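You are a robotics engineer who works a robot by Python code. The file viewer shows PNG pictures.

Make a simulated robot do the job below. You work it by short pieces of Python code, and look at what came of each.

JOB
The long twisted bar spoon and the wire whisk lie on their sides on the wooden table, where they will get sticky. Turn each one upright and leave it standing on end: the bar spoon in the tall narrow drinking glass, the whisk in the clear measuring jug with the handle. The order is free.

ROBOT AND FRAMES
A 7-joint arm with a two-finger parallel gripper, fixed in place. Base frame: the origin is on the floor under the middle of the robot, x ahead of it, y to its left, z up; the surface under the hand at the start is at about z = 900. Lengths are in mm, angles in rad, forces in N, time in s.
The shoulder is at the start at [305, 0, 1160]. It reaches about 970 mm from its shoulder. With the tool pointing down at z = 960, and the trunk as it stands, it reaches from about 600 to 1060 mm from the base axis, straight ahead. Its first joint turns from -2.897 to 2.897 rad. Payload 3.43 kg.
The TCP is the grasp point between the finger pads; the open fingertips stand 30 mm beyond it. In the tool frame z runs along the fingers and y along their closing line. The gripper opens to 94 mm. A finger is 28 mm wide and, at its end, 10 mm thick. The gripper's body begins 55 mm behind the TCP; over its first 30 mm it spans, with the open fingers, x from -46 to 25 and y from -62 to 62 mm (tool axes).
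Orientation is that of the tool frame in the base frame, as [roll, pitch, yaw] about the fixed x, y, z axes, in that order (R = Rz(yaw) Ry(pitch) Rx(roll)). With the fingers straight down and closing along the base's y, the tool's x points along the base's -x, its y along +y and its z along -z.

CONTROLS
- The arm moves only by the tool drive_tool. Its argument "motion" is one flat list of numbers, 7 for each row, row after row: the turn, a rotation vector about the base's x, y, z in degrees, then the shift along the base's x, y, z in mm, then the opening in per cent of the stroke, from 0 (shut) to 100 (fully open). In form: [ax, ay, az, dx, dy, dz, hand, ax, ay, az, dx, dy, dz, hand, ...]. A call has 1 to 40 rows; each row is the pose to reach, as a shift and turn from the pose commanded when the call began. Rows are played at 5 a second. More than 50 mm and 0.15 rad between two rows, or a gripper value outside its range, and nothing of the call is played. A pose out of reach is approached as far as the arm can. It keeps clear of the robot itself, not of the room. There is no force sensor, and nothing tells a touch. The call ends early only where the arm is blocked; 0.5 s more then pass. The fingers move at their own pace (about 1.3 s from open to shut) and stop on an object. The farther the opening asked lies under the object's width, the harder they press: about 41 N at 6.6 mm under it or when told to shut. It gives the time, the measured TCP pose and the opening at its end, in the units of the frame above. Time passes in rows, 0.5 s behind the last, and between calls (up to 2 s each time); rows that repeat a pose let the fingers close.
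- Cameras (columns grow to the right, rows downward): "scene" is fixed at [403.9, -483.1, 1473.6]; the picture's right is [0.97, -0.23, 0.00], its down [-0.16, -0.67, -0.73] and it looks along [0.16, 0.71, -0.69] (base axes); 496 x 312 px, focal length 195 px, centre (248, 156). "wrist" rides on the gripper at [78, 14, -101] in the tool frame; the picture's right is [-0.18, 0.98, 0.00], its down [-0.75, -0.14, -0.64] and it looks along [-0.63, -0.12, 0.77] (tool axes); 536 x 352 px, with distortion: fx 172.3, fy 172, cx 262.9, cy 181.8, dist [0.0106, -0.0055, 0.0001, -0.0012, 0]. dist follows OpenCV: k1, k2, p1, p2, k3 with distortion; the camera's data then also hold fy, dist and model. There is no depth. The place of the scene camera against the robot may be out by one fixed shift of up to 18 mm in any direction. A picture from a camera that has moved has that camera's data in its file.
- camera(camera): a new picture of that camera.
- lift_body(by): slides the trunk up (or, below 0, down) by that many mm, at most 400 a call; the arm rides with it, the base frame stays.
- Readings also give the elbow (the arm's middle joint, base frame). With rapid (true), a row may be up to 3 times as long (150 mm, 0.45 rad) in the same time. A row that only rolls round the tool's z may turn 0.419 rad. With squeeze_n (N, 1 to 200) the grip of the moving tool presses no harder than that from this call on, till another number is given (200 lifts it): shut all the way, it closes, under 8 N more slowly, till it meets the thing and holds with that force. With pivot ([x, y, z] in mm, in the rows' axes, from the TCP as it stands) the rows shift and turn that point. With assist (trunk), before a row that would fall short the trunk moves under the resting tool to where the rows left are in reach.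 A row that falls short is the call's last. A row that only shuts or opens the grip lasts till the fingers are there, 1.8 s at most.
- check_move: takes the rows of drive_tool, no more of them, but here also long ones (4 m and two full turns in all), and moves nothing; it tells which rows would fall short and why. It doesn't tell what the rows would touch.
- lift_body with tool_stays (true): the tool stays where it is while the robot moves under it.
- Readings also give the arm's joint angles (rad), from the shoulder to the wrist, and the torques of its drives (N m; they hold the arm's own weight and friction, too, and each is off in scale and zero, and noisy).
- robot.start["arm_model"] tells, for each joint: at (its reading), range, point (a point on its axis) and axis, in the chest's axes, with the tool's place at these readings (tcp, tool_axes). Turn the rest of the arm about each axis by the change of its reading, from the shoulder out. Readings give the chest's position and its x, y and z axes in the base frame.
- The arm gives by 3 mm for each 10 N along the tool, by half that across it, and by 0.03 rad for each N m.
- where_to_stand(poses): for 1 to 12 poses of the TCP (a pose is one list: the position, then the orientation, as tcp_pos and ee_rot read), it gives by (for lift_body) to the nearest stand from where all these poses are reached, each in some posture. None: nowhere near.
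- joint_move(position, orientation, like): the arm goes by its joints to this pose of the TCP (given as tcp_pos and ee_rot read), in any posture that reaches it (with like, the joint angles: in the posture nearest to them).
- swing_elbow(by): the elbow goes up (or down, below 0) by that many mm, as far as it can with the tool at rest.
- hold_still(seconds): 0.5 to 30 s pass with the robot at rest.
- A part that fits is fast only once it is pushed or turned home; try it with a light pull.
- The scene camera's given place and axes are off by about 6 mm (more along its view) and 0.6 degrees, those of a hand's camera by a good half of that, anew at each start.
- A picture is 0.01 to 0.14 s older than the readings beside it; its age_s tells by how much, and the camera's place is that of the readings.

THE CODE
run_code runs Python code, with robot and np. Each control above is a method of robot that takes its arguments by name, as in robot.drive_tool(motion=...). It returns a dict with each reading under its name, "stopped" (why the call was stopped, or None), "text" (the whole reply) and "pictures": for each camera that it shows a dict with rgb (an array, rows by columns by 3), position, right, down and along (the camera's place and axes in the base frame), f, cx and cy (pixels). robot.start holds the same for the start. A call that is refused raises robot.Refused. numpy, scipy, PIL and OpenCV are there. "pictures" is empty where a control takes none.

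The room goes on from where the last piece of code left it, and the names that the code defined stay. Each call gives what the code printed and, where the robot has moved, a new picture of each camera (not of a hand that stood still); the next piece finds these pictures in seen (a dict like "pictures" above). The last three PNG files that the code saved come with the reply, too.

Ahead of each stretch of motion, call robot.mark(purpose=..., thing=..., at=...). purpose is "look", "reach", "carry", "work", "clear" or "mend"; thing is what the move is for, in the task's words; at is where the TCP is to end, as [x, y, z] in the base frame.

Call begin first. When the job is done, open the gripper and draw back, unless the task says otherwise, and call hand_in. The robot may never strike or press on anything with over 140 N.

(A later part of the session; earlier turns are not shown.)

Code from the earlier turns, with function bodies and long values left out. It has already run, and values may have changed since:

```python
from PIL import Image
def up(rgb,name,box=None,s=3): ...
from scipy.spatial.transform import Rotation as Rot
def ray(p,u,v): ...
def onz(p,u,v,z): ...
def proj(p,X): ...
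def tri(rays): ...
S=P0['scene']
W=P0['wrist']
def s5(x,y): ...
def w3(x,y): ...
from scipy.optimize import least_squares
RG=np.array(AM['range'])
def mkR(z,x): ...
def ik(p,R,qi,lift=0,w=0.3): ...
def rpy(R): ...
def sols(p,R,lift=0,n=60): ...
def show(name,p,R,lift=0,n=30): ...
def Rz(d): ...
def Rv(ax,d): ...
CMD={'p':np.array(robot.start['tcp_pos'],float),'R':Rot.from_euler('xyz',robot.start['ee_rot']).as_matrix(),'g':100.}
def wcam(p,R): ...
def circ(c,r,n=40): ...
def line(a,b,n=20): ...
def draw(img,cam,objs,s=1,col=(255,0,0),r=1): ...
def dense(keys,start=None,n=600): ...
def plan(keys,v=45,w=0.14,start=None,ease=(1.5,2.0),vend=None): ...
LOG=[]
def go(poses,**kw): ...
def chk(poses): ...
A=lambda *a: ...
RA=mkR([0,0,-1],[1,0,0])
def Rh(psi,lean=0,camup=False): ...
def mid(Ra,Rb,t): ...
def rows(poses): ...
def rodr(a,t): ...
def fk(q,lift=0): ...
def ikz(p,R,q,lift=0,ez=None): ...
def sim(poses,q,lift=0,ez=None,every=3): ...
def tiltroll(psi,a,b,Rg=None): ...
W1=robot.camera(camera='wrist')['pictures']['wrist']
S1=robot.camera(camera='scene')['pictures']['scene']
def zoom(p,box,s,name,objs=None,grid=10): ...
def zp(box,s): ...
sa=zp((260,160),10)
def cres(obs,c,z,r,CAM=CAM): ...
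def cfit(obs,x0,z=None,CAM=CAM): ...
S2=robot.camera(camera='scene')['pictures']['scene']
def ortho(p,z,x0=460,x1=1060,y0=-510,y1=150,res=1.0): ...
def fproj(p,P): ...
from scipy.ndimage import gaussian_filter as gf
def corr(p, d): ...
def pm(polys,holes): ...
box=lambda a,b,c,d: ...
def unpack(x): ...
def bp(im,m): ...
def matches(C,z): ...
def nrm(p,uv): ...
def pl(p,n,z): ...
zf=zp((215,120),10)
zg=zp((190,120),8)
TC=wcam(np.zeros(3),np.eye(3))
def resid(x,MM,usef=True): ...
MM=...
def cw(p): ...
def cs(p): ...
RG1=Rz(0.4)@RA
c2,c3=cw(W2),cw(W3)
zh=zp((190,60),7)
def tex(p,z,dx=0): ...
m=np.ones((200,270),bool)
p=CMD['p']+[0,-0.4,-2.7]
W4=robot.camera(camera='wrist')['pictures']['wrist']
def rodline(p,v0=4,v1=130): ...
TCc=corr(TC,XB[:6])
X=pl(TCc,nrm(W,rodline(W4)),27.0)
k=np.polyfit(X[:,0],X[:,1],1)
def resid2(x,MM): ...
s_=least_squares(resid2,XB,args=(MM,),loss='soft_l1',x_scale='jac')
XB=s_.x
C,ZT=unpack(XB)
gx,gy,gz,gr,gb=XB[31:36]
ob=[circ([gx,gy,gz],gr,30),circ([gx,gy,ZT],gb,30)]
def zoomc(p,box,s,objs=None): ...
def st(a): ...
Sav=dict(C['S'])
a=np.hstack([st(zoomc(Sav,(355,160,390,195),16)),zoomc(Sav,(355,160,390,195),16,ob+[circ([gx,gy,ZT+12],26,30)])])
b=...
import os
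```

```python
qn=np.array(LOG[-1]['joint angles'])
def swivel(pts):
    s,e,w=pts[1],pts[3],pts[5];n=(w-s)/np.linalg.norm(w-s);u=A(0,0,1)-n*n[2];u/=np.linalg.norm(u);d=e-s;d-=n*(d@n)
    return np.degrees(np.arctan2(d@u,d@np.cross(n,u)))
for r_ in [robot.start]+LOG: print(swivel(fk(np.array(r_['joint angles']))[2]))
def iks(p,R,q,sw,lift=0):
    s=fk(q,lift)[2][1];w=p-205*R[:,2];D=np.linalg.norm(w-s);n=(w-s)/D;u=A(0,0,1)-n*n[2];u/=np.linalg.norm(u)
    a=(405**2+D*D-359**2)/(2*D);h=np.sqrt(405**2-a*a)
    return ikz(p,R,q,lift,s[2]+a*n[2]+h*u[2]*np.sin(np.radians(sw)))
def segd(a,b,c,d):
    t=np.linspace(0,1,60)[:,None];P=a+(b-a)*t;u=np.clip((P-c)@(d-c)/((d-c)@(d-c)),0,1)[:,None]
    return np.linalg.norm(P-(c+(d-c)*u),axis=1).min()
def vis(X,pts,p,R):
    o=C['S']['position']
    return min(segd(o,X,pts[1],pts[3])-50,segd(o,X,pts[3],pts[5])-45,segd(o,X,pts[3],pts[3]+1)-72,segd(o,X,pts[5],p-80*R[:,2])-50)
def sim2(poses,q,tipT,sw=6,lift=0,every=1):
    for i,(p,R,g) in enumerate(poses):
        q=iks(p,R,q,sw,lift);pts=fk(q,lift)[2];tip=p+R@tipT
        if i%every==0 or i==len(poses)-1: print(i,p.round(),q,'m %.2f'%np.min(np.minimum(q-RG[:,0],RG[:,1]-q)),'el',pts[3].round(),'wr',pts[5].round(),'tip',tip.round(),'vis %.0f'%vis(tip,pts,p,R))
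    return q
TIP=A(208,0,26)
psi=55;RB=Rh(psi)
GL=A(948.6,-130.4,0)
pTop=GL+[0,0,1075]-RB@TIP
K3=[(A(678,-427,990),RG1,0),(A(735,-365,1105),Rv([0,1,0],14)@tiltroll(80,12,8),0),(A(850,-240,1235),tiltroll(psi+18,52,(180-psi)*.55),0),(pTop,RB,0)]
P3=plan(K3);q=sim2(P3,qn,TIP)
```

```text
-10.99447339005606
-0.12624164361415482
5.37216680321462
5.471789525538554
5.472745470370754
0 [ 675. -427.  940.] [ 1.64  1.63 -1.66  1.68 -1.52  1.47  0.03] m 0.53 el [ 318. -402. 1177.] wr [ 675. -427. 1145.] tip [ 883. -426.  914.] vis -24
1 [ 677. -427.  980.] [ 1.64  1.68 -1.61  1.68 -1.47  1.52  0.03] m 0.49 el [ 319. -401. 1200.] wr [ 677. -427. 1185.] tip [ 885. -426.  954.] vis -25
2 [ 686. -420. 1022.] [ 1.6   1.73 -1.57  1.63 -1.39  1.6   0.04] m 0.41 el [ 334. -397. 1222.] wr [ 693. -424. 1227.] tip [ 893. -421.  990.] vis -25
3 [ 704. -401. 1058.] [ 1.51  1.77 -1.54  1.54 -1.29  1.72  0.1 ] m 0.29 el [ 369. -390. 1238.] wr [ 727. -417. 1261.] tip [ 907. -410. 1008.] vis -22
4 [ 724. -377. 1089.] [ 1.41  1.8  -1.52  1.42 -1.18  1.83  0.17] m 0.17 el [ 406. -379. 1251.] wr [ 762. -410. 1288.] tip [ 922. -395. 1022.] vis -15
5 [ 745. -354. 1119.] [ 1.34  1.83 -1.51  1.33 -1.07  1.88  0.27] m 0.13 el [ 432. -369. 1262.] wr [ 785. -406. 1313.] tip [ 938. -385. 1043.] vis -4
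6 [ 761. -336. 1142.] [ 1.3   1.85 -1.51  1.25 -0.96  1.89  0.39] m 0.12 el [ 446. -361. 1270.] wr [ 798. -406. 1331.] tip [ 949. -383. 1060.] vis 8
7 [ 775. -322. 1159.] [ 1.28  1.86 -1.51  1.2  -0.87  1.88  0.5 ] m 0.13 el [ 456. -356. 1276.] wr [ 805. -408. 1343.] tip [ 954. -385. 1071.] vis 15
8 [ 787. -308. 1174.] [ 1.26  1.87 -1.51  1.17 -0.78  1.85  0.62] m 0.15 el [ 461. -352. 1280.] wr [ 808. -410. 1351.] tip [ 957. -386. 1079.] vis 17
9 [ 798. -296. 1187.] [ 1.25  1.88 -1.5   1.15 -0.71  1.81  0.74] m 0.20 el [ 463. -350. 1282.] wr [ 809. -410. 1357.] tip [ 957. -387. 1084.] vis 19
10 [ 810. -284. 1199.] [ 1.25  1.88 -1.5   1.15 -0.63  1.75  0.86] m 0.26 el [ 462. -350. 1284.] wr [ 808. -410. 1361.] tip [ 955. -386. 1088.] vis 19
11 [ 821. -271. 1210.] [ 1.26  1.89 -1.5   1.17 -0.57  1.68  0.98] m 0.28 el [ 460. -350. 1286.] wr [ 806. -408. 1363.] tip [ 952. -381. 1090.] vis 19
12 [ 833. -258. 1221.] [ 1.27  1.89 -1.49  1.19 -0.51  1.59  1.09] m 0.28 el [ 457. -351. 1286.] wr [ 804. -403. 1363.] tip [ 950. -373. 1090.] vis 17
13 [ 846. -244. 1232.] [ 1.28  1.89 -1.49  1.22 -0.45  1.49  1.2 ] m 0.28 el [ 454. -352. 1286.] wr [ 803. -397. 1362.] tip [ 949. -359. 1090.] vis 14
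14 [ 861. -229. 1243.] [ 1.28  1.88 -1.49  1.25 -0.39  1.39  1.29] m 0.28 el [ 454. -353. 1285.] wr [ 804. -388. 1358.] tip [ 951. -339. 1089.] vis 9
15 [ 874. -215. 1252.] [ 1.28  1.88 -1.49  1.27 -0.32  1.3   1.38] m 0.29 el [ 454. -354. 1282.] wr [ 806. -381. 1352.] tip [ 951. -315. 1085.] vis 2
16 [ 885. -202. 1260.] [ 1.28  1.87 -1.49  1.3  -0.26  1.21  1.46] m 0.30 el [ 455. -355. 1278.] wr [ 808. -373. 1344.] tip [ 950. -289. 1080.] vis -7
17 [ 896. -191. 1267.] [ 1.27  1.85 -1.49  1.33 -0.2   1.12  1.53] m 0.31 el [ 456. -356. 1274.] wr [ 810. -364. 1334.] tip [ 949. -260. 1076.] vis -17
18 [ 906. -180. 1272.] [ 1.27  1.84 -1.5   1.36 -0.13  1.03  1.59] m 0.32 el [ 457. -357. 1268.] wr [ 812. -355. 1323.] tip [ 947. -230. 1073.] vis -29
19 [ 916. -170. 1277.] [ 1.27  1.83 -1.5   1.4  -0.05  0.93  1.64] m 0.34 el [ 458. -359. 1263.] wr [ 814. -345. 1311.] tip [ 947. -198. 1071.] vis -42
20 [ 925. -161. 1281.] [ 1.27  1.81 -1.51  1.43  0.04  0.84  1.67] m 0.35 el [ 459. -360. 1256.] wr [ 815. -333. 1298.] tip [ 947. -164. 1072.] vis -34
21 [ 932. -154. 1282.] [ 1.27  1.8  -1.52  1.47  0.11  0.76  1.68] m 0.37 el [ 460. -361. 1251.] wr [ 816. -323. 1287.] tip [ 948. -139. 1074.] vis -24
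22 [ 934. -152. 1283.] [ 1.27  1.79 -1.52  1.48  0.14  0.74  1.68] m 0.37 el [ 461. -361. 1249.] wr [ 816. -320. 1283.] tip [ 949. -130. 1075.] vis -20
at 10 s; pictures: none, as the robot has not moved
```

```python
robot.mark(purpose="carry",thing="bar spoon",at=[950,-128,1118])
Ka=[K3[0],K3[1],(P3[9][0],P3[9][1],0)]
Pa=plan(Ka,ease=(2.5,2))
chk(Pa+P3[10:])
r=go(Pa)
W5=robot.camera(camera='wrist')['pictures']['wrist'];S5=robot.camera(camera='scene')['pictures']['scene']
def pose(r): return np.array(r['tcp_pos']),Rot.from_euler('xyz',r['ee_rot']).as_matrix()
p,R=pose(r)
ob=[line(p+R@A(-82,0,27),p+R@A(208,0,26),8)]
print(proj(cs(S5),ob[0]))
zoom(cs(S5),(356,110,496,290),6,'a.png',ob);zoom(W5,(190,0,350,230),5,'b.png')
```

```text
every row is in reach
time: 12.9
tcp_pos: [797.4, -299.0, 1190.7]
ee_rot: [-2.689, 0.404, -0.581]
finger_gap: 0.2
joint angles: [1.255, 1.861, -1.464, 1.157, -0.731, 1.831, 0.764]
joint torques: [3.01, 24.24, 4.4, -3.44, 0.72, -0.32, -0.16]
elbow: [460.1, -355.2, 1282.5]
joints allow a turn about the tool's z of: [1.222, -3.84]
trunk travel left (down, up): [-275.0, 215.0]
chest position: [307.3, 0.1, 1158.4]
chest axes: [[1.0, 0.0001, -0.0015], [-0.0001, 1.0, 0.0008], [0.0015, -0.0008, 1.0]]
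err [-1.09 -3.26  3.37] [0.02 0.13 0.21] stopped None rows 12
[[375.25 147.21]
 [391.73 157.11]
 [408.1  166.94]
 [424.37 176.72]
 [440.54 186.43]
 [456.6  196.08]
 [472.57 205.66]
 [488.43 215.19]]
at 13 s; pictures: scene, wrist, a.png, b.png
```

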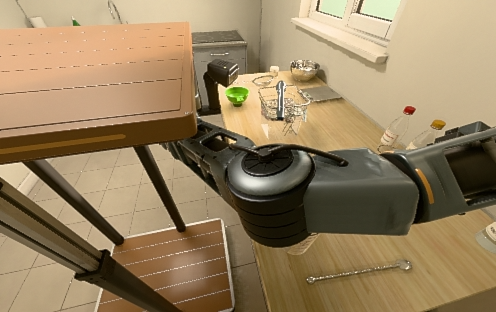

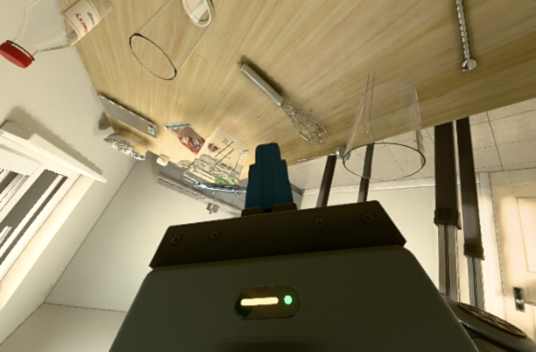

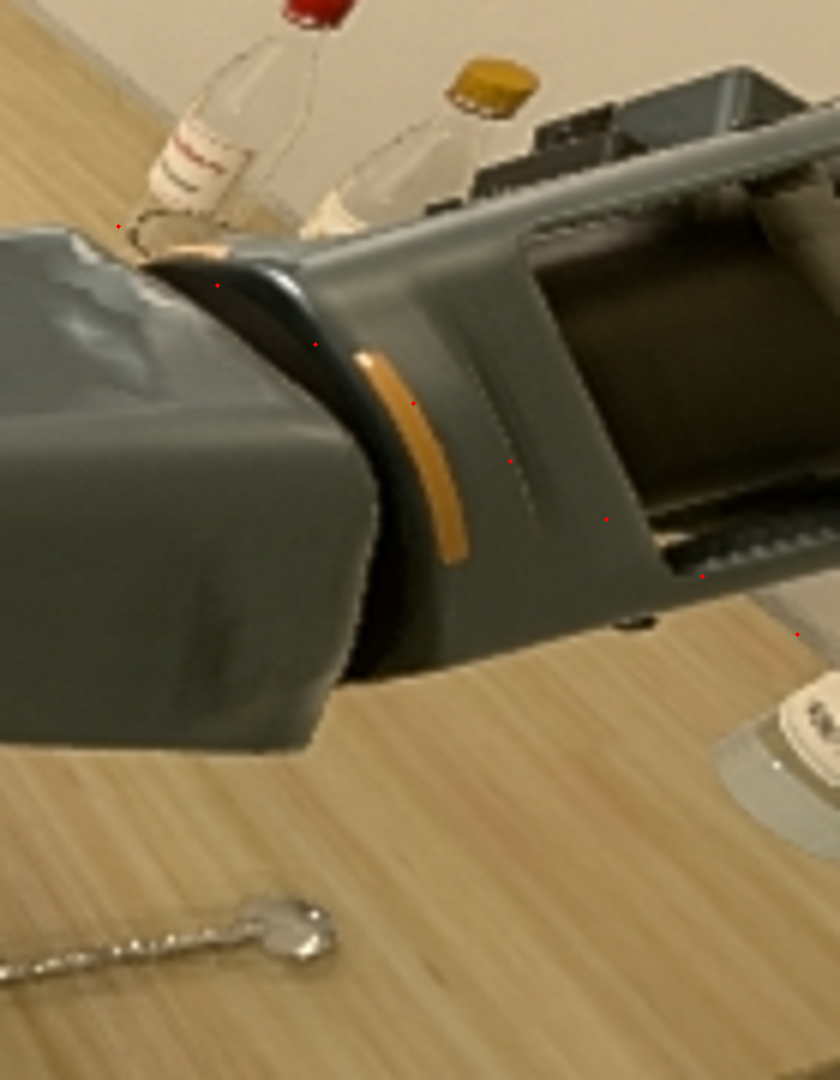

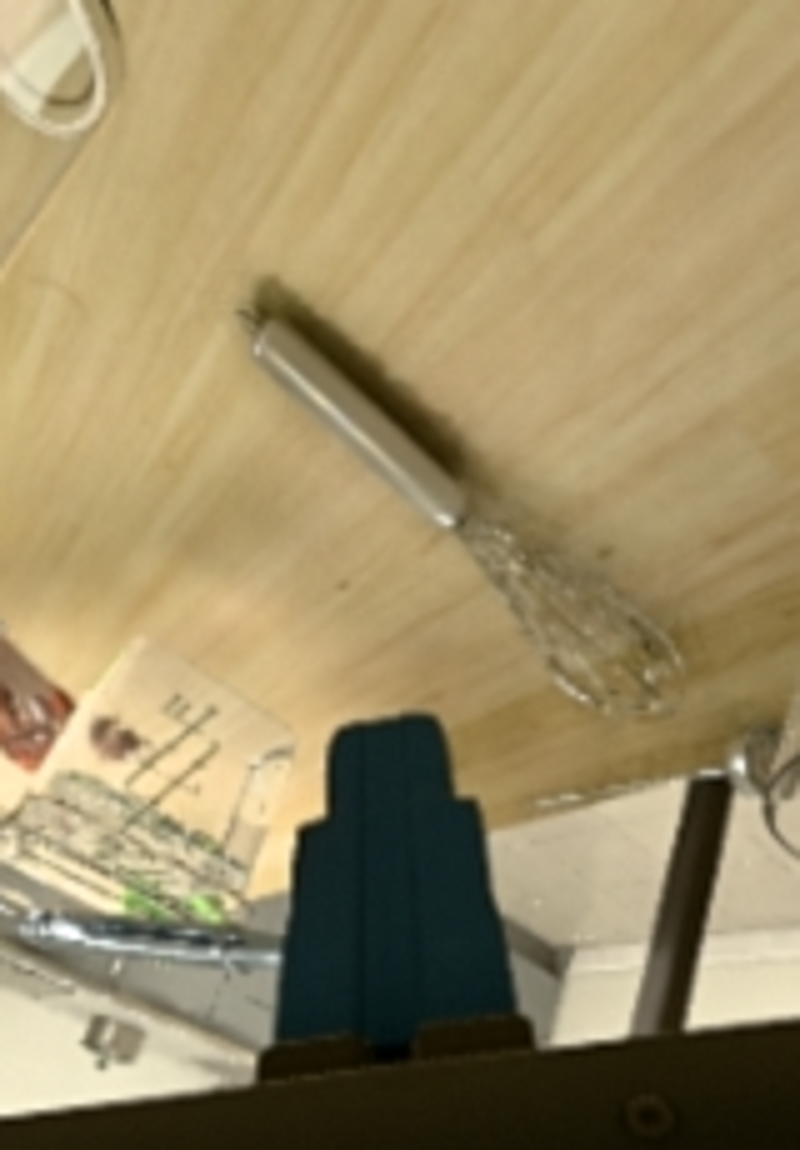

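```python
c5,s5c=cw(W5),cs(S5)
o=ortho(s5c,902,540,920,-470,-330,0.25);o2=ortho(c5,902,540,920,-470,-330,0.25)
Image.fromarray(np.vstack([o,o2])).save('a.png')
gx,gy,gz,gr,gb,jx,jy,jz,jr,jb=XB[31:41]
ob=[circ([gx,gy,gz],gr,24),circ([gx,gy,ZT],gb,24),circ([jx,jy,jz],jr,24),circ([jx,jy,ZT],jb,24),XB[44:50].reshape(2,3)]
zoom(c5,(100,0,500,200),4,'b.png',ob)
zoom(c5,(435,0,495,85),12,'c.png')
```

```text
at 13 s; pictures: a.png, b.png, c.png
```

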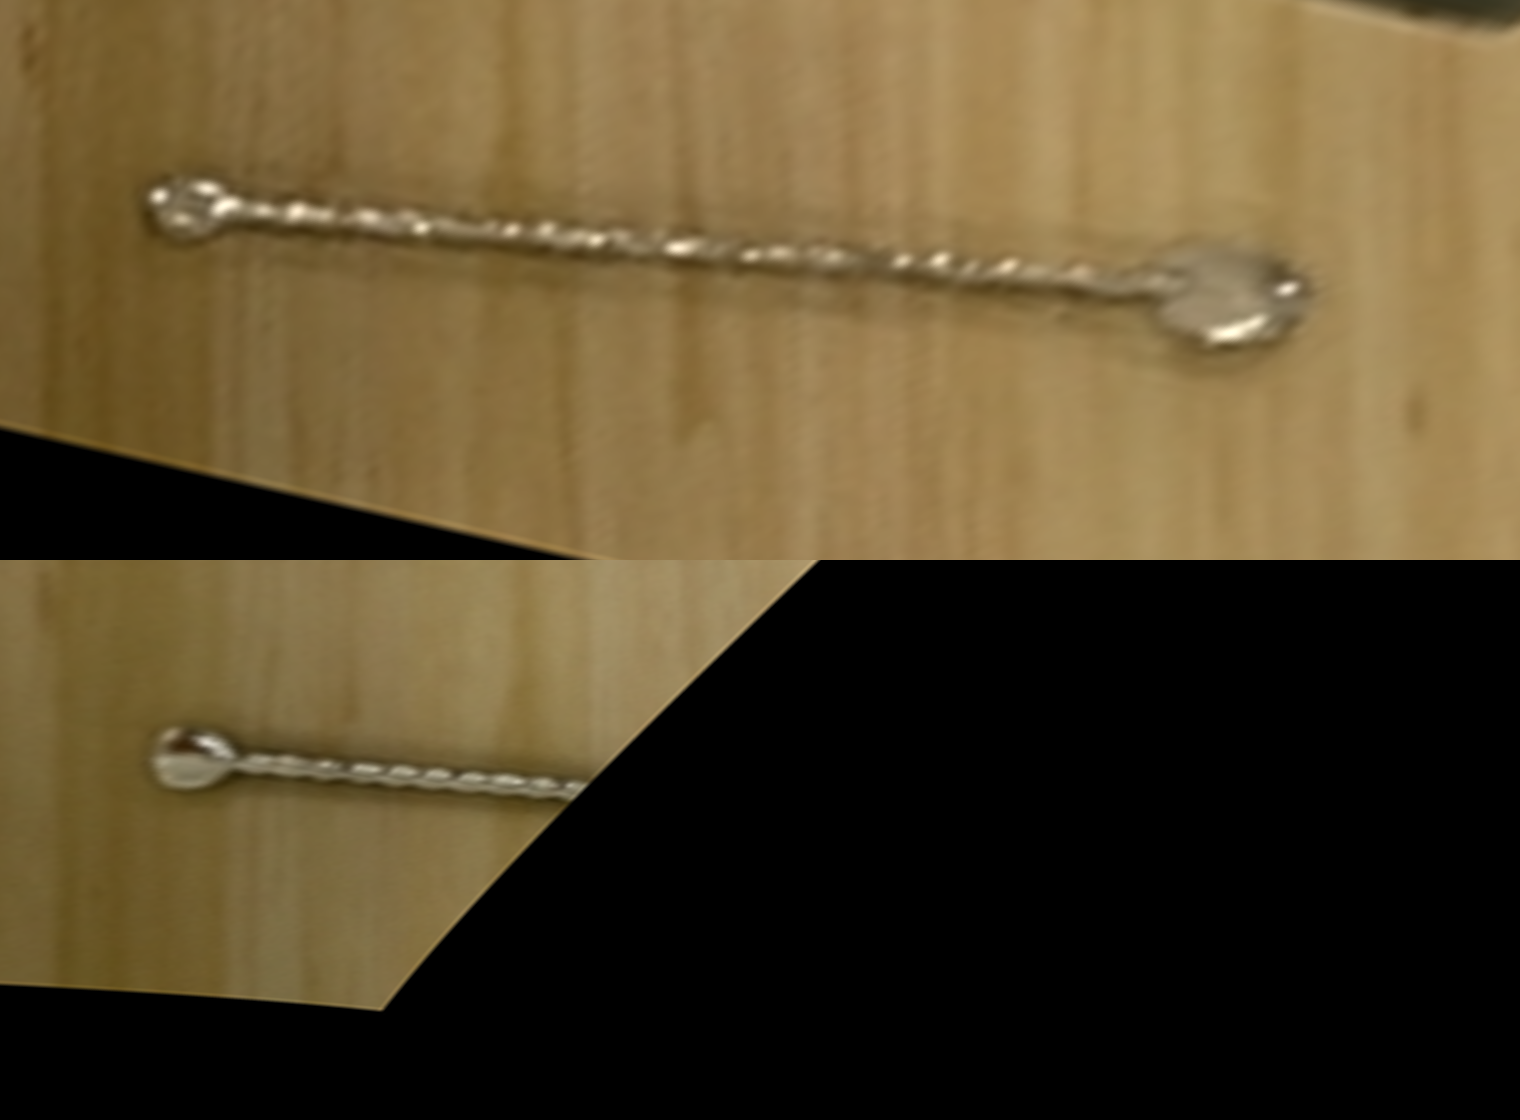

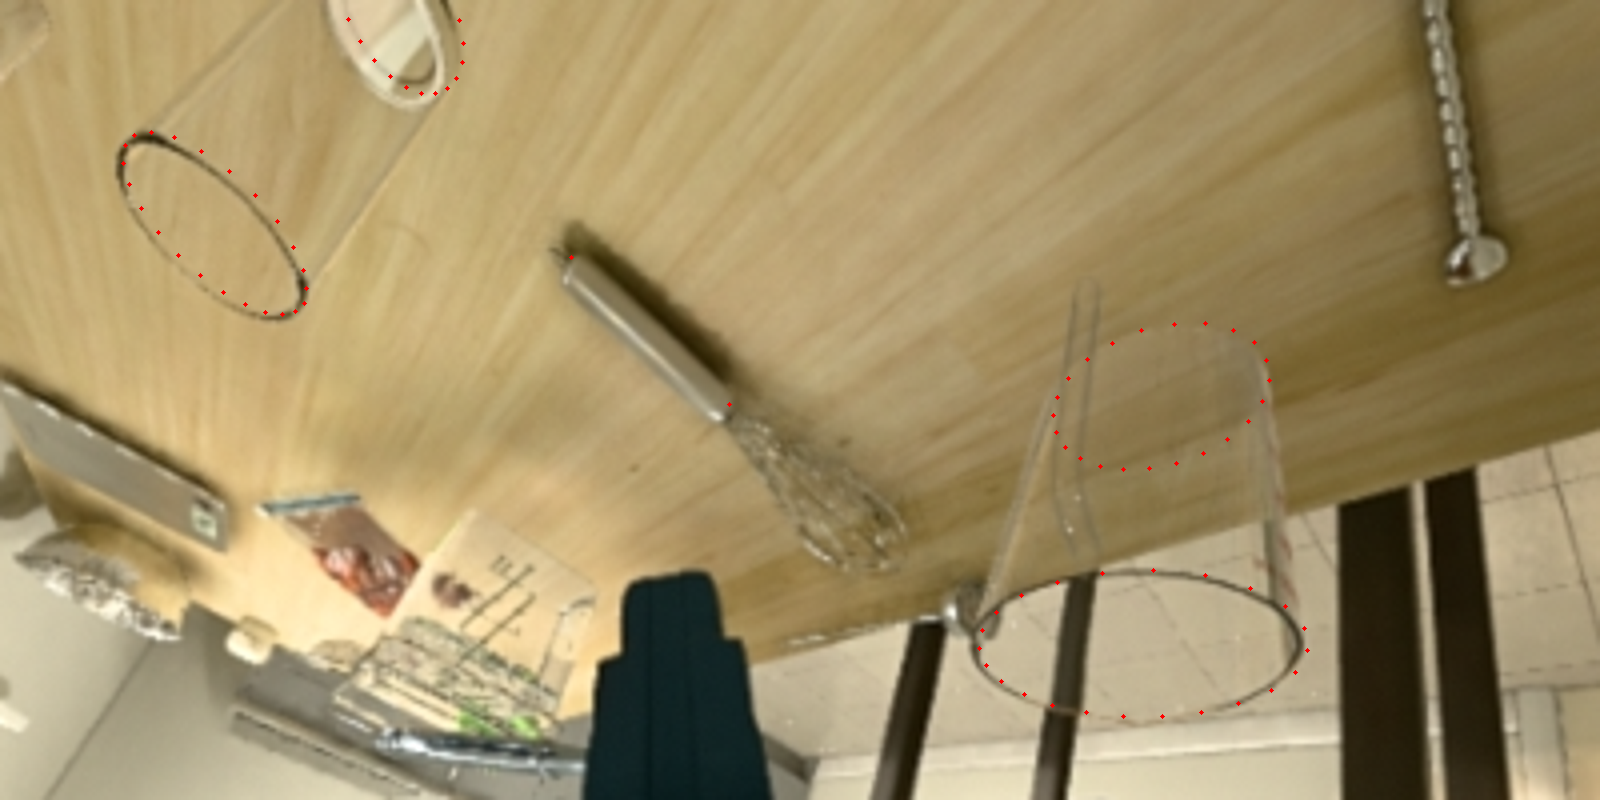

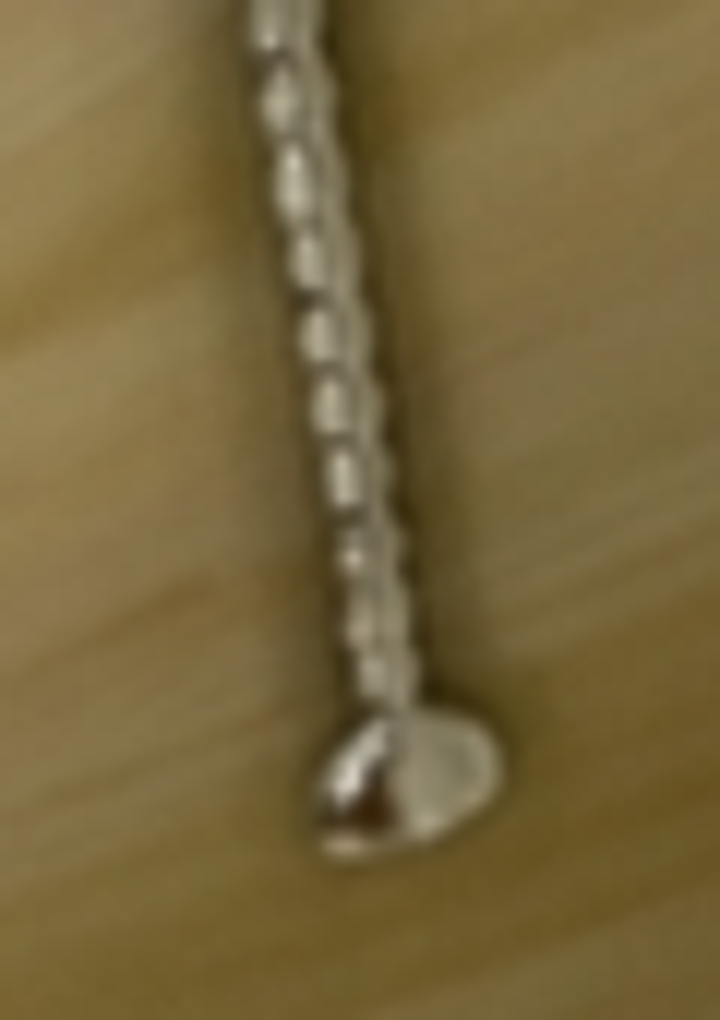

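```python
z5=zp((100,0),4)
print('handle low end',tri([ray(c5,*z5(1088,283)),ray(C['W2'],*w3(442,478)),ray(C['S'],*sa(722,722))]))
print('handle top corner',tri([ray(c5,*z5(1072,497)),ray(C['W2'],*w3(275,715)),ray(C['S'],*sa(800,560))]))
kn=A(577.8,-380.2,902.4);ud=A(np.cos(np.radians(-5)),np.sin(np.radians(-5)),0)
pG=kn+143*ud;pG[2]=927.3;RG2=Rz(-5)@RA;print(pG)
Km=[(A(745,-368,1090),mid(CMD['R'],RG2,.8),18),(pG+[0,0,60],RG2,28),(pG,RG2,28)]
Pm=plan(Km,v=42,ease=(1.5,4))
qn=np.array(LOG[-1]['joint angles']);qG=sim2(Pm,qn,A(0,0,30));chk(Pm)
```

```text
handle low end (array([ 685.25, -294.08,  941.03]), [0.9630758515045049, 0.8423486693359922, 0.5867798373652279])
handle top corner (array([ 674.6 , -294.43, 1034.47]), [4.411837905396038, 3.607264922163612, 1.6345075588972138])
[ 720.26 -392.66  927.3 ]
0 [ 796. -300. 1186.] [ 1.26  1.88 -1.5   1.16 -0.73  1.82  0.71] m 0.19 el [ 461. -350. 1283.] wr [ 808. -409. 1359.] tip [ 794. -284. 1160.] vis -36
1 [ 787. -312. 1178.] [ 1.28  1.88 -1.49  1.19 -0.82  1.82  0.62] m 0.18 el [ 455. -353. 1285.] wr [ 802. -406. 1360.] tip [ 785. -299. 1152.] vis -27
2 [ 778. -326. 1165.] [ 1.31  1.88 -1.49  1.25 -0.91  1.81  0.52] m 0.19 el [ 444. -358. 1283.] wr [ 793. -401. 1355.] tip [ 776. -315. 1137.] vis -19
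3 [ 768. -340. 1145.] [ 1.35  1.86 -1.48  1.33 -1.02  1.78  0.43] m 0.23 el [ 430. -365. 1278.] wr [ 782. -397. 1342.] tip [ 765. -332. 1117.] vis -12
4 [ 755. -356. 1117.] [ 1.4   1.84 -1.49  1.42 -1.13  1.73  0.35] m 0.28 el [ 412. -373. 1267.] wr [ 767. -393. 1319.] tip [ 754. -350. 1088.] vis -7
5 [ 742. -371. 1083.] [ 1.45  1.8  -1.51  1.52 -1.24  1.67  0.28] m 0.34 el [ 392. -383. 1252.] wr [ 749. -391. 1286.] tip [ 741. -368. 1053.] vis -4
6 [ 730. -383. 1046.] [ 1.5   1.76 -1.54  1.59 -1.34  1.61  0.23] m 0.40 el [ 375. -390. 1234.] wr [ 734. -392. 1251.] tip [ 730. -382. 1016.] vis -3
7 [ 722. -391. 1008.] [ 1.53  1.71 -1.58  1.64 -1.42  1.55  0.21] m 0.45 el [ 363. -395. 1214.] wr [ 722. -392. 1213.] tip [ 722. -391.  978.] vis -3
8 [ 720. -393.  973.] [ 1.53  1.67 -1.62  1.66 -1.48  1.51  0.21] m 0.50 el [ 361. -398. 1195.] wr [ 720. -393. 1178.] tip [ 720. -393.  943.] vis -4
9 [ 720. -393.  947.] [ 1.53  1.64 -1.65  1.66 -1.51  1.48  0.21] m 0.52 el [ 362. -399. 1181.] wr [ 720. -393. 1152.] tip [ 720. -393.  917.] vis -6
10 [ 720. -393.  932.] [ 1.53  1.62 -1.67  1.66 -1.53  1.47  0.21] m 0.54 el [ 363. -399. 1173.] wr [ 720. -393. 1137.] tip [ 720. -393.  902.] vis -7
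11 [ 720. -393.  927.] [ 1.53  1.61 -1.68  1.66 -1.54  1.46  0.21] m 0.55 el [ 363. -399. 1170.] wr [ 720. -393. 1132.] tip [ 720. -393.  897.] vis -7
every row is in reach
at 13 s; pictures: scene, wrist
```

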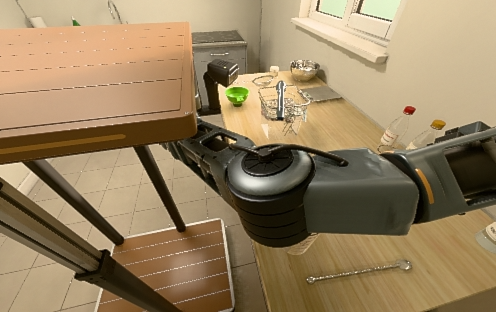

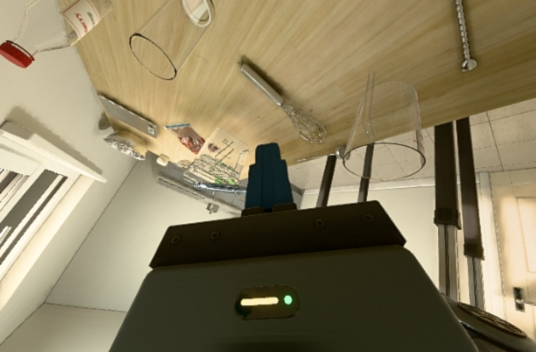

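```python
robot.mark(purpose="mend",thing="bar spoon",at=[720,-393,929])
r=go(Pm)
W6=robot.camera(camera='wrist')['pictures']['wrist']
zoom(W6,(190,0,350,230),5,'a.png');print(W6['position'])
X=pl(TCc,nrm(W,rodline(W6)),27.0);k=np.polyfit(X[:,0],X[:,1],1);print('rod in tool',k,np.degrees(k[0]))
```

```text
time: 16.2
tcp_pos: [719.6, -394.9, 928.9]
ee_rot: [-3.14, 0.0, -0.091]
finger_gap: 26.7
joint angles: [1.524, 1.651, -1.714, 1.66, -1.501, 1.421, 0.216]
joint torques: [1.88, 20.63, 4.97, -1.16, 0.12, -0.47, -0.21]
elbow: [361.3, -397.6, 1186.4]
joints allow a turn about the tool's z of: [2.793, -3.142]
trunk travel left (down, up): [-275.0, 215.0]
chest position: [307.0, 0.1, 1158.5]
chest axes: [[1.0, 0.0, -0.0012], [0.0, 1.0, 0.0008], [0.0012, -0.0008, 1.0]]
err [-0.66 -2.24  1.6 ] [ 0.09 -0.01 -0.21] stopped None rows 12
[ 795.8 -416.6 1030.7]
rod in tool [-0.01 -1.33] -0.33343247454250935
at 16 s; pictures: scene, wrist, a.png
```

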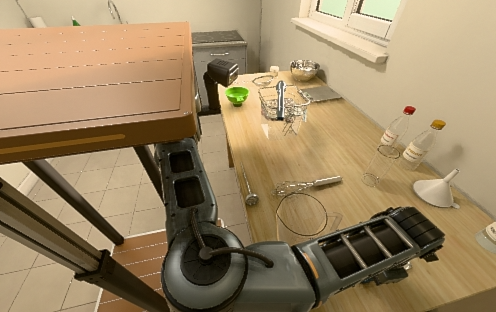

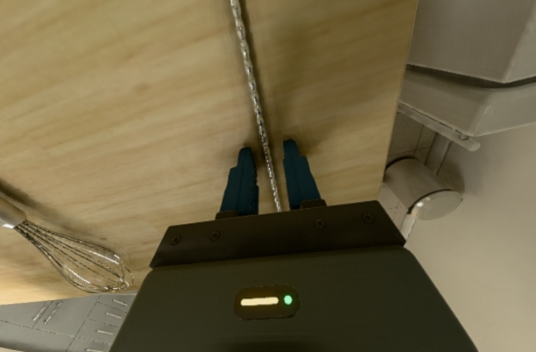

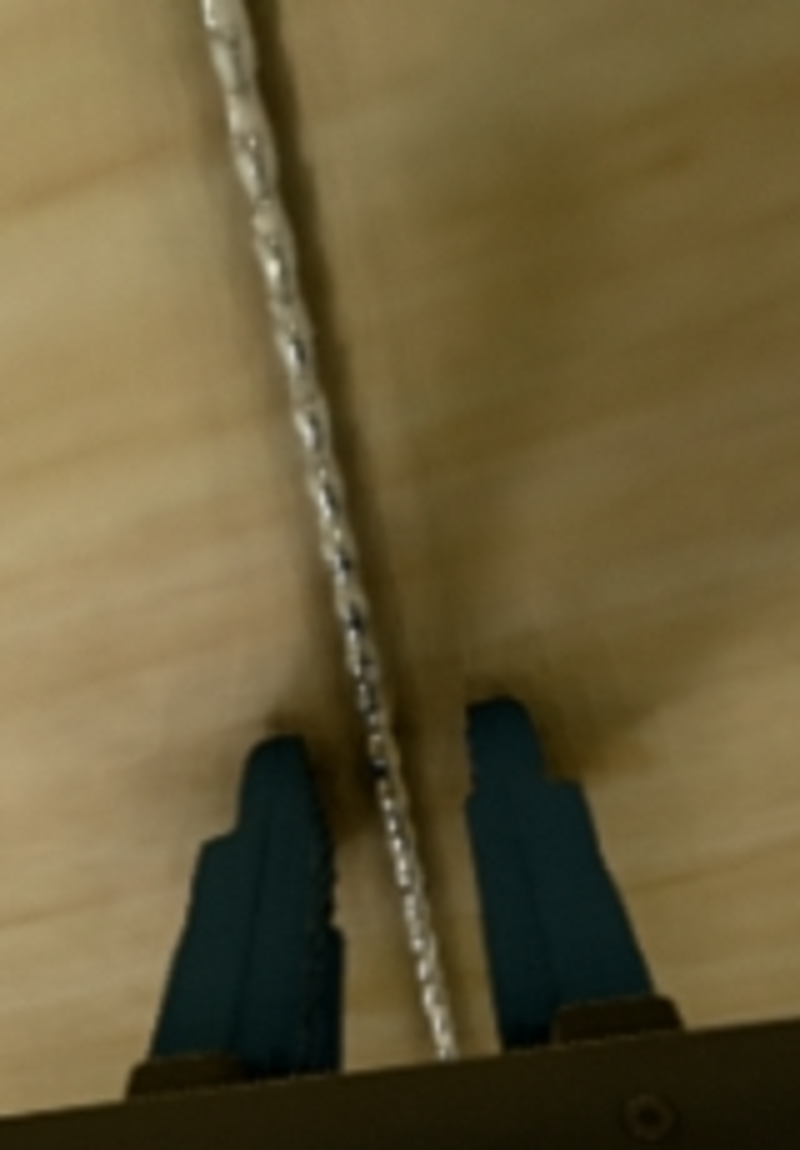

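```python
p=CMD['p'].copy()
r=go([(p+[0,0.8,-0.7],RG2,0),(p+[0,0.8,-0.7],RG2,0),(p+[0,0.8,-0.7],RG2,0)])
W7=robot.camera(camera='wrist')['pictures']['wrist']
robot.mark(purpose="carry",thing="bar spoon",at=[950,-128,1075])
r=go([(p+[0,0,6],RG2,0),(p+[0,0,18],RG2,0),(p+[0,0,27],RG2,0)])
W8=robot.camera(camera='wrist')['pictures']['wrist']
for w_ in (W7,W8):
    X=pl(TCc,nrm(W,rodline(w_)),27.0);k=np.polyfit(X[:,0],X[:,1],1);print('rod in tool',k,np.degrees(k[0]))
def crop(p,box,s): 
    im=Image.fromarray(np.asarray(p['rgb']).astype(np.uint8)).crop(box);return np.array(im.resize((im.width*s,im.height*s),Image.BICUBIC))
Image.fromarray(np.hstack([crop(w_,(220,0,300,180),6) for w_ in (W7,W8)])).save('a.png')
```

```text
time: 17.1
tcp_pos: [718.6, -393.3, 929.5]
ee_rot: [-3.141, 0.0, -0.091]
finger_gap: 2.8
joint angles: [1.525, 1.653, -1.714, 1.663, -1.503, 1.421, 0.218]
joint torques: [2.22, 19.46, 4.36, -1.97, 0.21, -0.45, -0.05]
elbow: [360.5, -400.0, 1190.9]
joints allow a turn about the tool's z of: [2.793, -3.142]
trunk travel left (down, up): [-275.0, 215.0]
chest position: [307.0, 0.1, 1158.6]
chest axes: [[1.0, 0.0, -0.0012], [0.0, 1.0, 0.0008], [0.0012, -0.0008, 1.0]]
err [-1.66 -1.44  2.9 ] [ 0.03 -0.   -0.21] stopped None rows 3
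time: 18.1
tcp_pos: [720.1, -392.1, 955.3]
ee_rot: [-3.14, 0.002, -0.091]
finger_gap: 2.7
joint angles: [1.527, 1.684, -1.684, 1.663, -1.466, 1.449, 0.215]
joint torques: [3.09, 21.65, 5.98, -2.27, 0.01, -0.29, -0.09]
elbow: [358.4, -399.4, 1203.3]
joints allow a turn about the tool's z of: [2.793, -3.142]
trunk travel left (down, up): [-275.0, 215.0]
chest position: [307.1, -0.0, 1158.4]
chest axes: [[1.0, 0.0, -0.0013], [0.0, 1.0, 0.0008], [0.0013, -0.0008, 1.0]]
err [-0.16  0.56  1.  ] [ 0.1   0.11 -0.21] stopped None rows 3
rod in tool [ 0.   -0.77] 0.15159827207971113
rod in tool [ 0.   -0.46] 0.1080448078383326
at 18 s; pictures: scene, wrist, a.png
```

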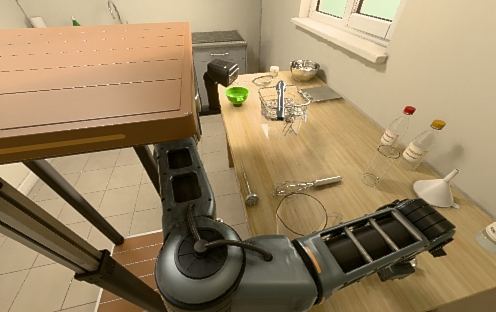

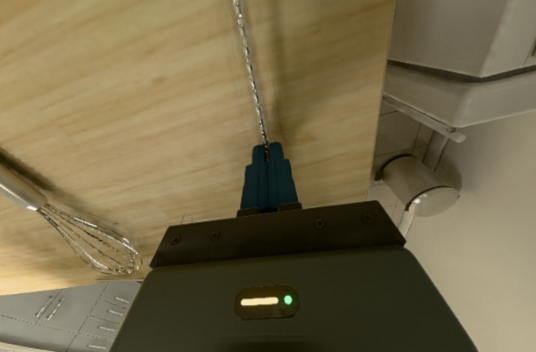

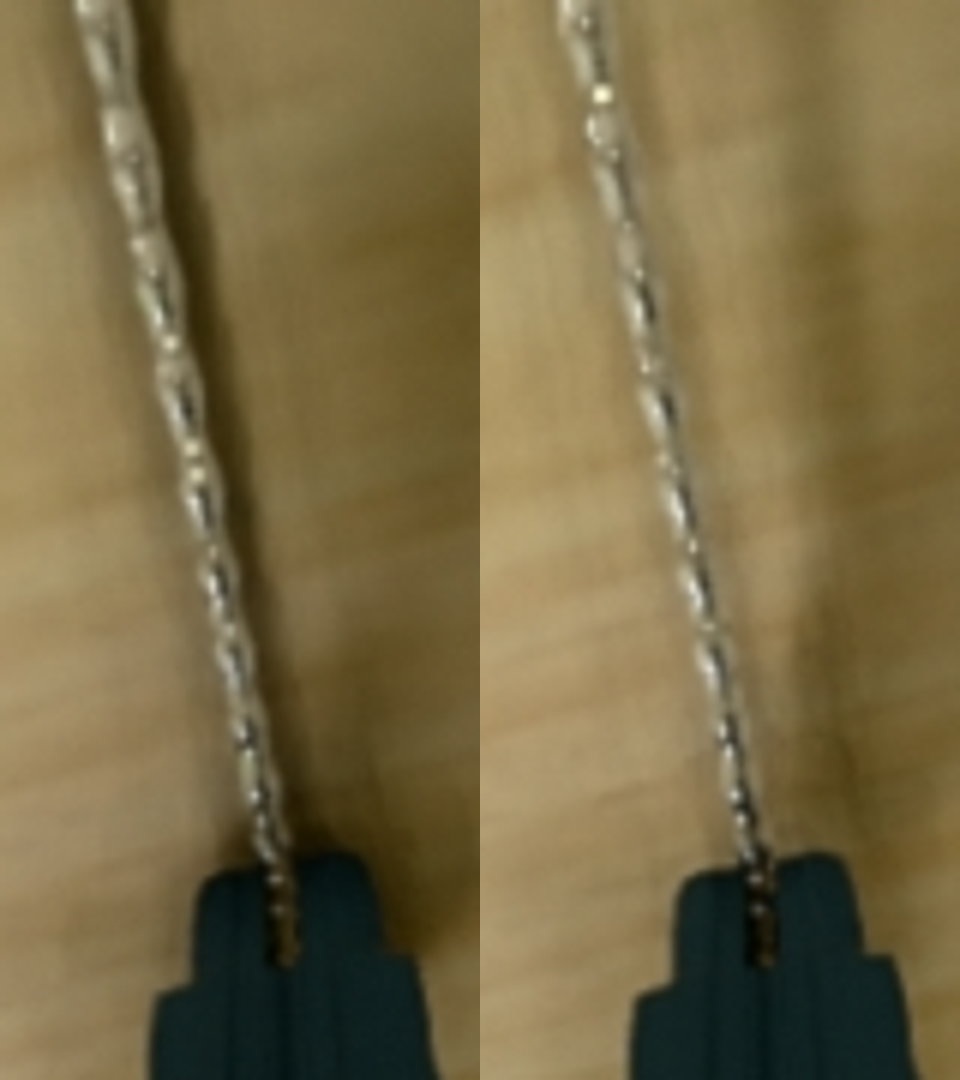

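```python
from scipy.ndimage import map_coordinates
def prof(p):
    g=np.asarray(p['rgb']).astype(float).mean(2);v=np.arange(0,150,0.1)
    xs=np.linspace(5,125,400);uv=fproj(TCc,np.stack([xs,-0.5+0*xs,27+0*xs],1));u=np.interp(v,uv[::-1,1],uv[::-1,0])
    a=np.mean([map_coordinates(g,[v,u+d],order=3) for d in(-1,0,1)],0);return gf(a,6)-gf(a,60)
def shift(a,b):
    out=[]
    for v0,v1 in((100,600),(600,1000),(1000,1380)):
        n=[np.corrcoef(a[v0:v1],b[v0+d:v1+d])[0,1] for d in range(-40,41)];out.append(((np.argmax(n)-40)/10,round(float(max(n)),2)))
    return out
rr=robot.camera(camera='wrist');W9=rr['pictures']['wrist'];print(rr['text'][:60])
print(shift(prof(W7),prof(W8)),shift(prof(W8),prof(W9)))
TIP=A(149.7,0,27);KNB=A(-141.3,0,27)
L=90;psi=55;RB=Rh(psi)
pTop=GL+[0,0,1075]-RB@TIP
st0=(CMD['p']+[0,0,L],RG2,0)
K3=[(st0[0]+[22,10,45],Rv([0,1,0],9)@tiltroll(80,12,12),0),(A(835,-270,1185),tiltroll(psi+18,52,(180-psi)*.55),0),(pTop,RB,0)]
P3=plan(K3,start=st0)
qn=np.array(LOG[-1]['joint angles']);print(swivel(fk(qn)[2]))
q=sim2(P3,qn,TIP,sw=10,lift=L)
def jugd(X):
    X=np.atleast_2d(X);d=np.hypot(np.maximum(np.hypot(X[:,0]-jx,X[:,1]-jy)-62,0),np.maximum(X[:,2]-jz,0))
    h=np.linalg.norm(np.maximum(np.abs(X-[665,-291,990])-[28,10,52],0),axis=1);return np.minimum(d,h).min()
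print([round(jugd(line(p+R@TIP,p+R@KNB))) for p,R,g in P3])
RL=Rh(psi,13);zh_=A(np.cos(np.radians(psi)),np.sin(np.radians(psi)),0)
pIn=GL+zh_*23+[0,0,1069]-RL@A(0,0,27)
q=sim2(plan([(pTop-[0,0,90],RB,0),(pIn,RL,0)],start=P3[-1],v=25),q,TIP,sw=10,lift=L)
```

```text
taken
[(np.float64(0.6), 0.18), (np.float64(-1.0), 0.27), (np.float64(-0.3), 0.86)] [(np.float64(0.0), 1.0), (np.float64(0.0), 1.0), (np.float64(0.0), 1.0)]
9.105361551833221
0 [ 724. -392. 1052.] [ 1.5   1.7  -1.69  1.62 -1.41  1.47  0.2 ] m 0.46 el [ 372. -395. 1296.] wr [ 729. -398. 1257.] tip [ 872. -407. 1021.] vis -14
1 [ 733. -388. 1073.] [ 1.45  1.72 -1.68  1.51 -1.29  1.56  0.2 ] m 0.45 el [ 394. -390. 1303.] wr [ 751. -413. 1276.] tip [ 878. -408. 1030.] vis -18
2 [ 745. -381. 1093.] [ 1.4   1.73 -1.67  1.4  -1.17  1.63  0.23] m 0.38 el [ 413. -384. 1308.] wr [ 769. -427. 1291.] tip [ 885. -408. 1042.] vis -17
3 [ 756. -372. 1109.] [ 1.37  1.74 -1.67  1.32 -1.06  1.66  0.3 ] m 0.35 el [ 425. -380. 1312.] wr [ 780. -438. 1302.] tip [ 892. -408. 1051.] vis -12
4 [ 767. -361. 1123.] [ 1.35  1.75 -1.66  1.27 -0.96  1.66  0.38] m 0.34 el [ 433. -377. 1314.] wr [ 786. -444. 1309.] tip [ 897. -407. 1059.] vis -6
5 [ 777. -349. 1135.] [ 1.33  1.75 -1.66  1.25 -0.87  1.65  0.48] m 0.36 el [ 437. -375. 1316.] wr [ 789. -448. 1314.] tip [ 900. -404. 1065.] vis -3
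6 [ 787. -336. 1146.] [ 1.33  1.75 -1.66  1.24 -0.79  1.62  0.59] m 0.39 el [ 438. -375. 1318.] wr [ 790. -448. 1317.] tip [ 902. -400. 1069.] vis -4
7 [ 797. -322. 1156.] [ 1.33  1.76 -1.66  1.25 -0.72  1.57  0.71] m 0.41 el [ 437. -375. 1319.] wr [ 789. -446. 1319.] tip [ 903. -393. 1073.] vis -6
8 [ 807. -307. 1165.] [ 1.34  1.76 -1.66  1.27 -0.64  1.51  0.82] m 0.41 el [ 435. -375. 1319.] wr [ 788. -442. 1318.] tip [ 903. -383. 1075.] vis -9
9 [ 818. -291. 1174.] [ 1.35  1.76 -1.66  1.3  -0.57  1.44  0.92] m 0.41 el [ 432. -376. 1319.] wr [ 787. -435. 1317.] tip [ 904. -370. 1076.] vis -12
10 [ 831. -275. 1183.] [ 1.35  1.75 -1.66  1.33 -0.5   1.36  1.02] m 0.41 el [ 431. -377. 1318.] wr [ 787. -427. 1313.] tip [ 907. -352. 1076.] vis -16
11 [ 845. -258. 1191.] [ 1.34  1.75 -1.66  1.35 -0.42  1.28  1.1 ] m 0.42 el [ 433. -377. 1315.] wr [ 790. -418. 1306.] tip [ 913. -329. 1075.] vis -22
12 [ 859. -241. 1198.] [ 1.34  1.74 -1.67  1.37 -0.34  1.2   1.17] m 0.43 el [ 436. -376. 1311.] wr [ 794. -408. 1298.] tip [ 917. -305. 1073.] vis -30
13 [ 872. -226. 1205.] [ 1.33  1.73 -1.67  1.39 -0.26  1.13  1.24] m 0.44 el [ 439. -376. 1306.] wr [ 797. -398. 1288.] tip [ 921. -279. 1071.] vis -37
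14 [ 884. -211. 1210.] [ 1.32  1.71 -1.68  1.42 -0.18  1.05  1.29] m 0.45 el [ 443. -376. 1301.] wr [ 801. -385. 1277.] tip [ 925. -252. 1070.] vis -43
15 [ 897. -196. 1215.] [ 1.31  1.7  -1.69  1.44 -0.09  0.97  1.33] m 0.46 el [ 447. -375. 1296.] wr [ 805. -372. 1265.] tip [ 930. -223. 1069.] vis -34
16 [ 909. -181. 1219.] [ 1.3   1.69 -1.7   1.47  0.01  0.88  1.36] m 0.48 el [ 451. -374. 1289.] wr [ 808. -357. 1253.] tip [ 935. -193. 1070.] vis -24
17 [ 921. -167. 1222.] [ 1.28  1.67 -1.72  1.5   0.13  0.8   1.36] m 0.49 el [ 457. -372. 1283.] wr [ 812. -339. 1239.] tip [ 941. -162. 1072.] vis -14
18 [ 930. -156. 1224.] [ 1.27  1.66 -1.73  1.52  0.23  0.74  1.35] m 0.50 el [ 462. -371. 1278.] wr [ 815. -325. 1228.] tip [ 947. -138. 1074.] vis -5
19 [ 933. -153. 1225.] [ 1.27  1.66 -1.73  1.53  0.27  0.72  1.34] m 0.51 el [ 463. -370. 1276.] wr [ 816. -320. 1225.] tip [ 949. -130. 1075.] vis -2
[41, 31, 46, 65, 78, 94, 113, 133, 153, 172, 190, 206, 218, 227, 236, 245, 259, 277, 293, 298]
0 [ 933. -153. 1216.] [ 1.27  1.64 -1.74  1.53  0.27  0.72  1.32] m 0.52 el [ 464. -370. 1271.] wr [ 816. -320. 1216.] tip [ 949. -130. 1067.] vis -1
1 [ 933. -153. 1194.] [ 1.26  1.62 -1.76  1.52  0.27  0.73  1.29] m 0.55 el [ 466. -370. 1258.] wr [ 816. -320. 1194.] tip [ 949. -130. 1044.] vis 4
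2 [ 933. -153. 1169.] [ 1.26  1.58 -1.79  1.51  0.27  0.74  1.25] m 0.58 el [ 468. -369. 1244.] wr [ 816. -320. 1169.] tip [ 949. -130. 1019.] vis 9
3 [ 933. -153. 1144.] [ 1.25  1.55 -1.81  1.49  0.27  0.74  1.21] m 0.61 el [ 470. -368. 1230.] wr [ 816. -320. 1144.] tip [ 949. -130.  994.] vis 13
4 [ 934. -151. 1119.] [ 1.24  1.52 -1.84  1.48  0.25  0.74  1.19] m 0.64 el [ 473. -366. 1218.] wr [ 817. -319. 1123.] tip [ 948. -131.  969.] vis 14
5 [ 939. -144. 1096.] [ 1.22  1.51 -1.84  1.47  0.13  0.7   1.27] m 0.65 el [ 480. -362. 1215.] wr [ 823. -311. 1118.] tip [ 946. -134.  945.] vis 1
6 [ 945. -136. 1080.] [ 1.2   1.52 -1.84  1.47 -0.    0.66  1.38] m 0.65 el [ 488. -359. 1216.] wr [ 830. -301. 1120.] tip [ 943. -138.  928.] vis -13
7 [ 947. -133. 1075.] [ 1.19  1.52 -1.84  1.47 -0.05  0.65  1.42] m 0.65 el [ 491. -357. 1217.] wr [ 832. -297. 1121.] tip [ 942. -139.  923.] vis -18
at 18 s; pictures: none, as the robot has not moved
```

```python
L=105
r=robot.lift_body(by=L);print(r['text'])
CMD['p']=CMD['p']+[0,0,L]
p,R=pose(r);print(p-CMD['p'])
if r['finger_gap']>1.8 and np.linalg.norm(p-CMD['p'])<8:
    K3=[(CMD['p']+[22,10,40],Rv([0,1,0],9)@tiltroll(80,12,12),0),(A(835,-270,1190),tiltroll(psi+18,52,(180-psi)*.55),0),(pTop,RB,0)]
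    P3=plan(K3,ease=(2,3))
    r=go(P3)
W10=robot.camera(camera='wrist')['pictures']['wrist'];S10=robot.camera(camera='scene')['pictures']['scene']
p,R=pose(r)
ob=[line(p+R@KNB,p+R@TIP,8),circ([gx,gy,gz],gr,16)]
print('tip',p+R@TIP)
zoom(cs(S10),(340,0,496,200),6,'a.png',ob);zoom(W10,(190,0,350,230),5,'b.png')
```

```text
time: 19.8
tcp_pos: [720.0, -394.6, 1060.1]
ee_rot: [-3.14, 0.002, -0.091]
finger_gap: 2.7
joint angles: [1.527, 1.686, -1.684, 1.662, -1.464, 1.449, 0.213]
joint torques: [2.96, 22.08, 6.14, -1.49, 0.15, -0.24, -0.03]
elbow: [359.5, -399.4, 1305.5]
trunk travel left (down, up): [-380.0, 110.0]
chest position: [307.9, -0.5, 1262.7]
chest axes: [[1.0, 0.0, -0.0014], [0.0, 1.0, 0.0009], [0.0014, -0.0009, 1.0]]
[-0.26 -1.94  0.8 ]
time: 24.3
tcp_pos: [932.4, -154.3, 1224.9]
ee_rot: [2.403, 1.57, -2.921]
finger_gap: 2.7
joint angles: [1.274, 1.388, -1.452, 1.538, -0.314, 0.726, 1.738]
joint torques: [2.67, 21.88, 6.58, 2.21, 1.06, -0.56, -0.15]
elbow: [457.9, -368.5, 1197.1]
joints allow a turn about the tool's z of: [2.094, -5.236]
trunk travel left (down, up): [-380.0, 110.0]
chest position: [308.1, -0.3, 1262.6]
chest axes: [[1.0, -0.0001, -0.0015], [0.0001, 1.0, 0.0007], [0.0015, -0.0007, 1.0]]
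err [-0.71 -1.78  0.2 ] [-0.01  0.04 -0.04] stopped None rows 21
tip [ 947.79 -132.22 1075.18]
at 24 s; pictures: scene, wrist, a.png, b.png
```

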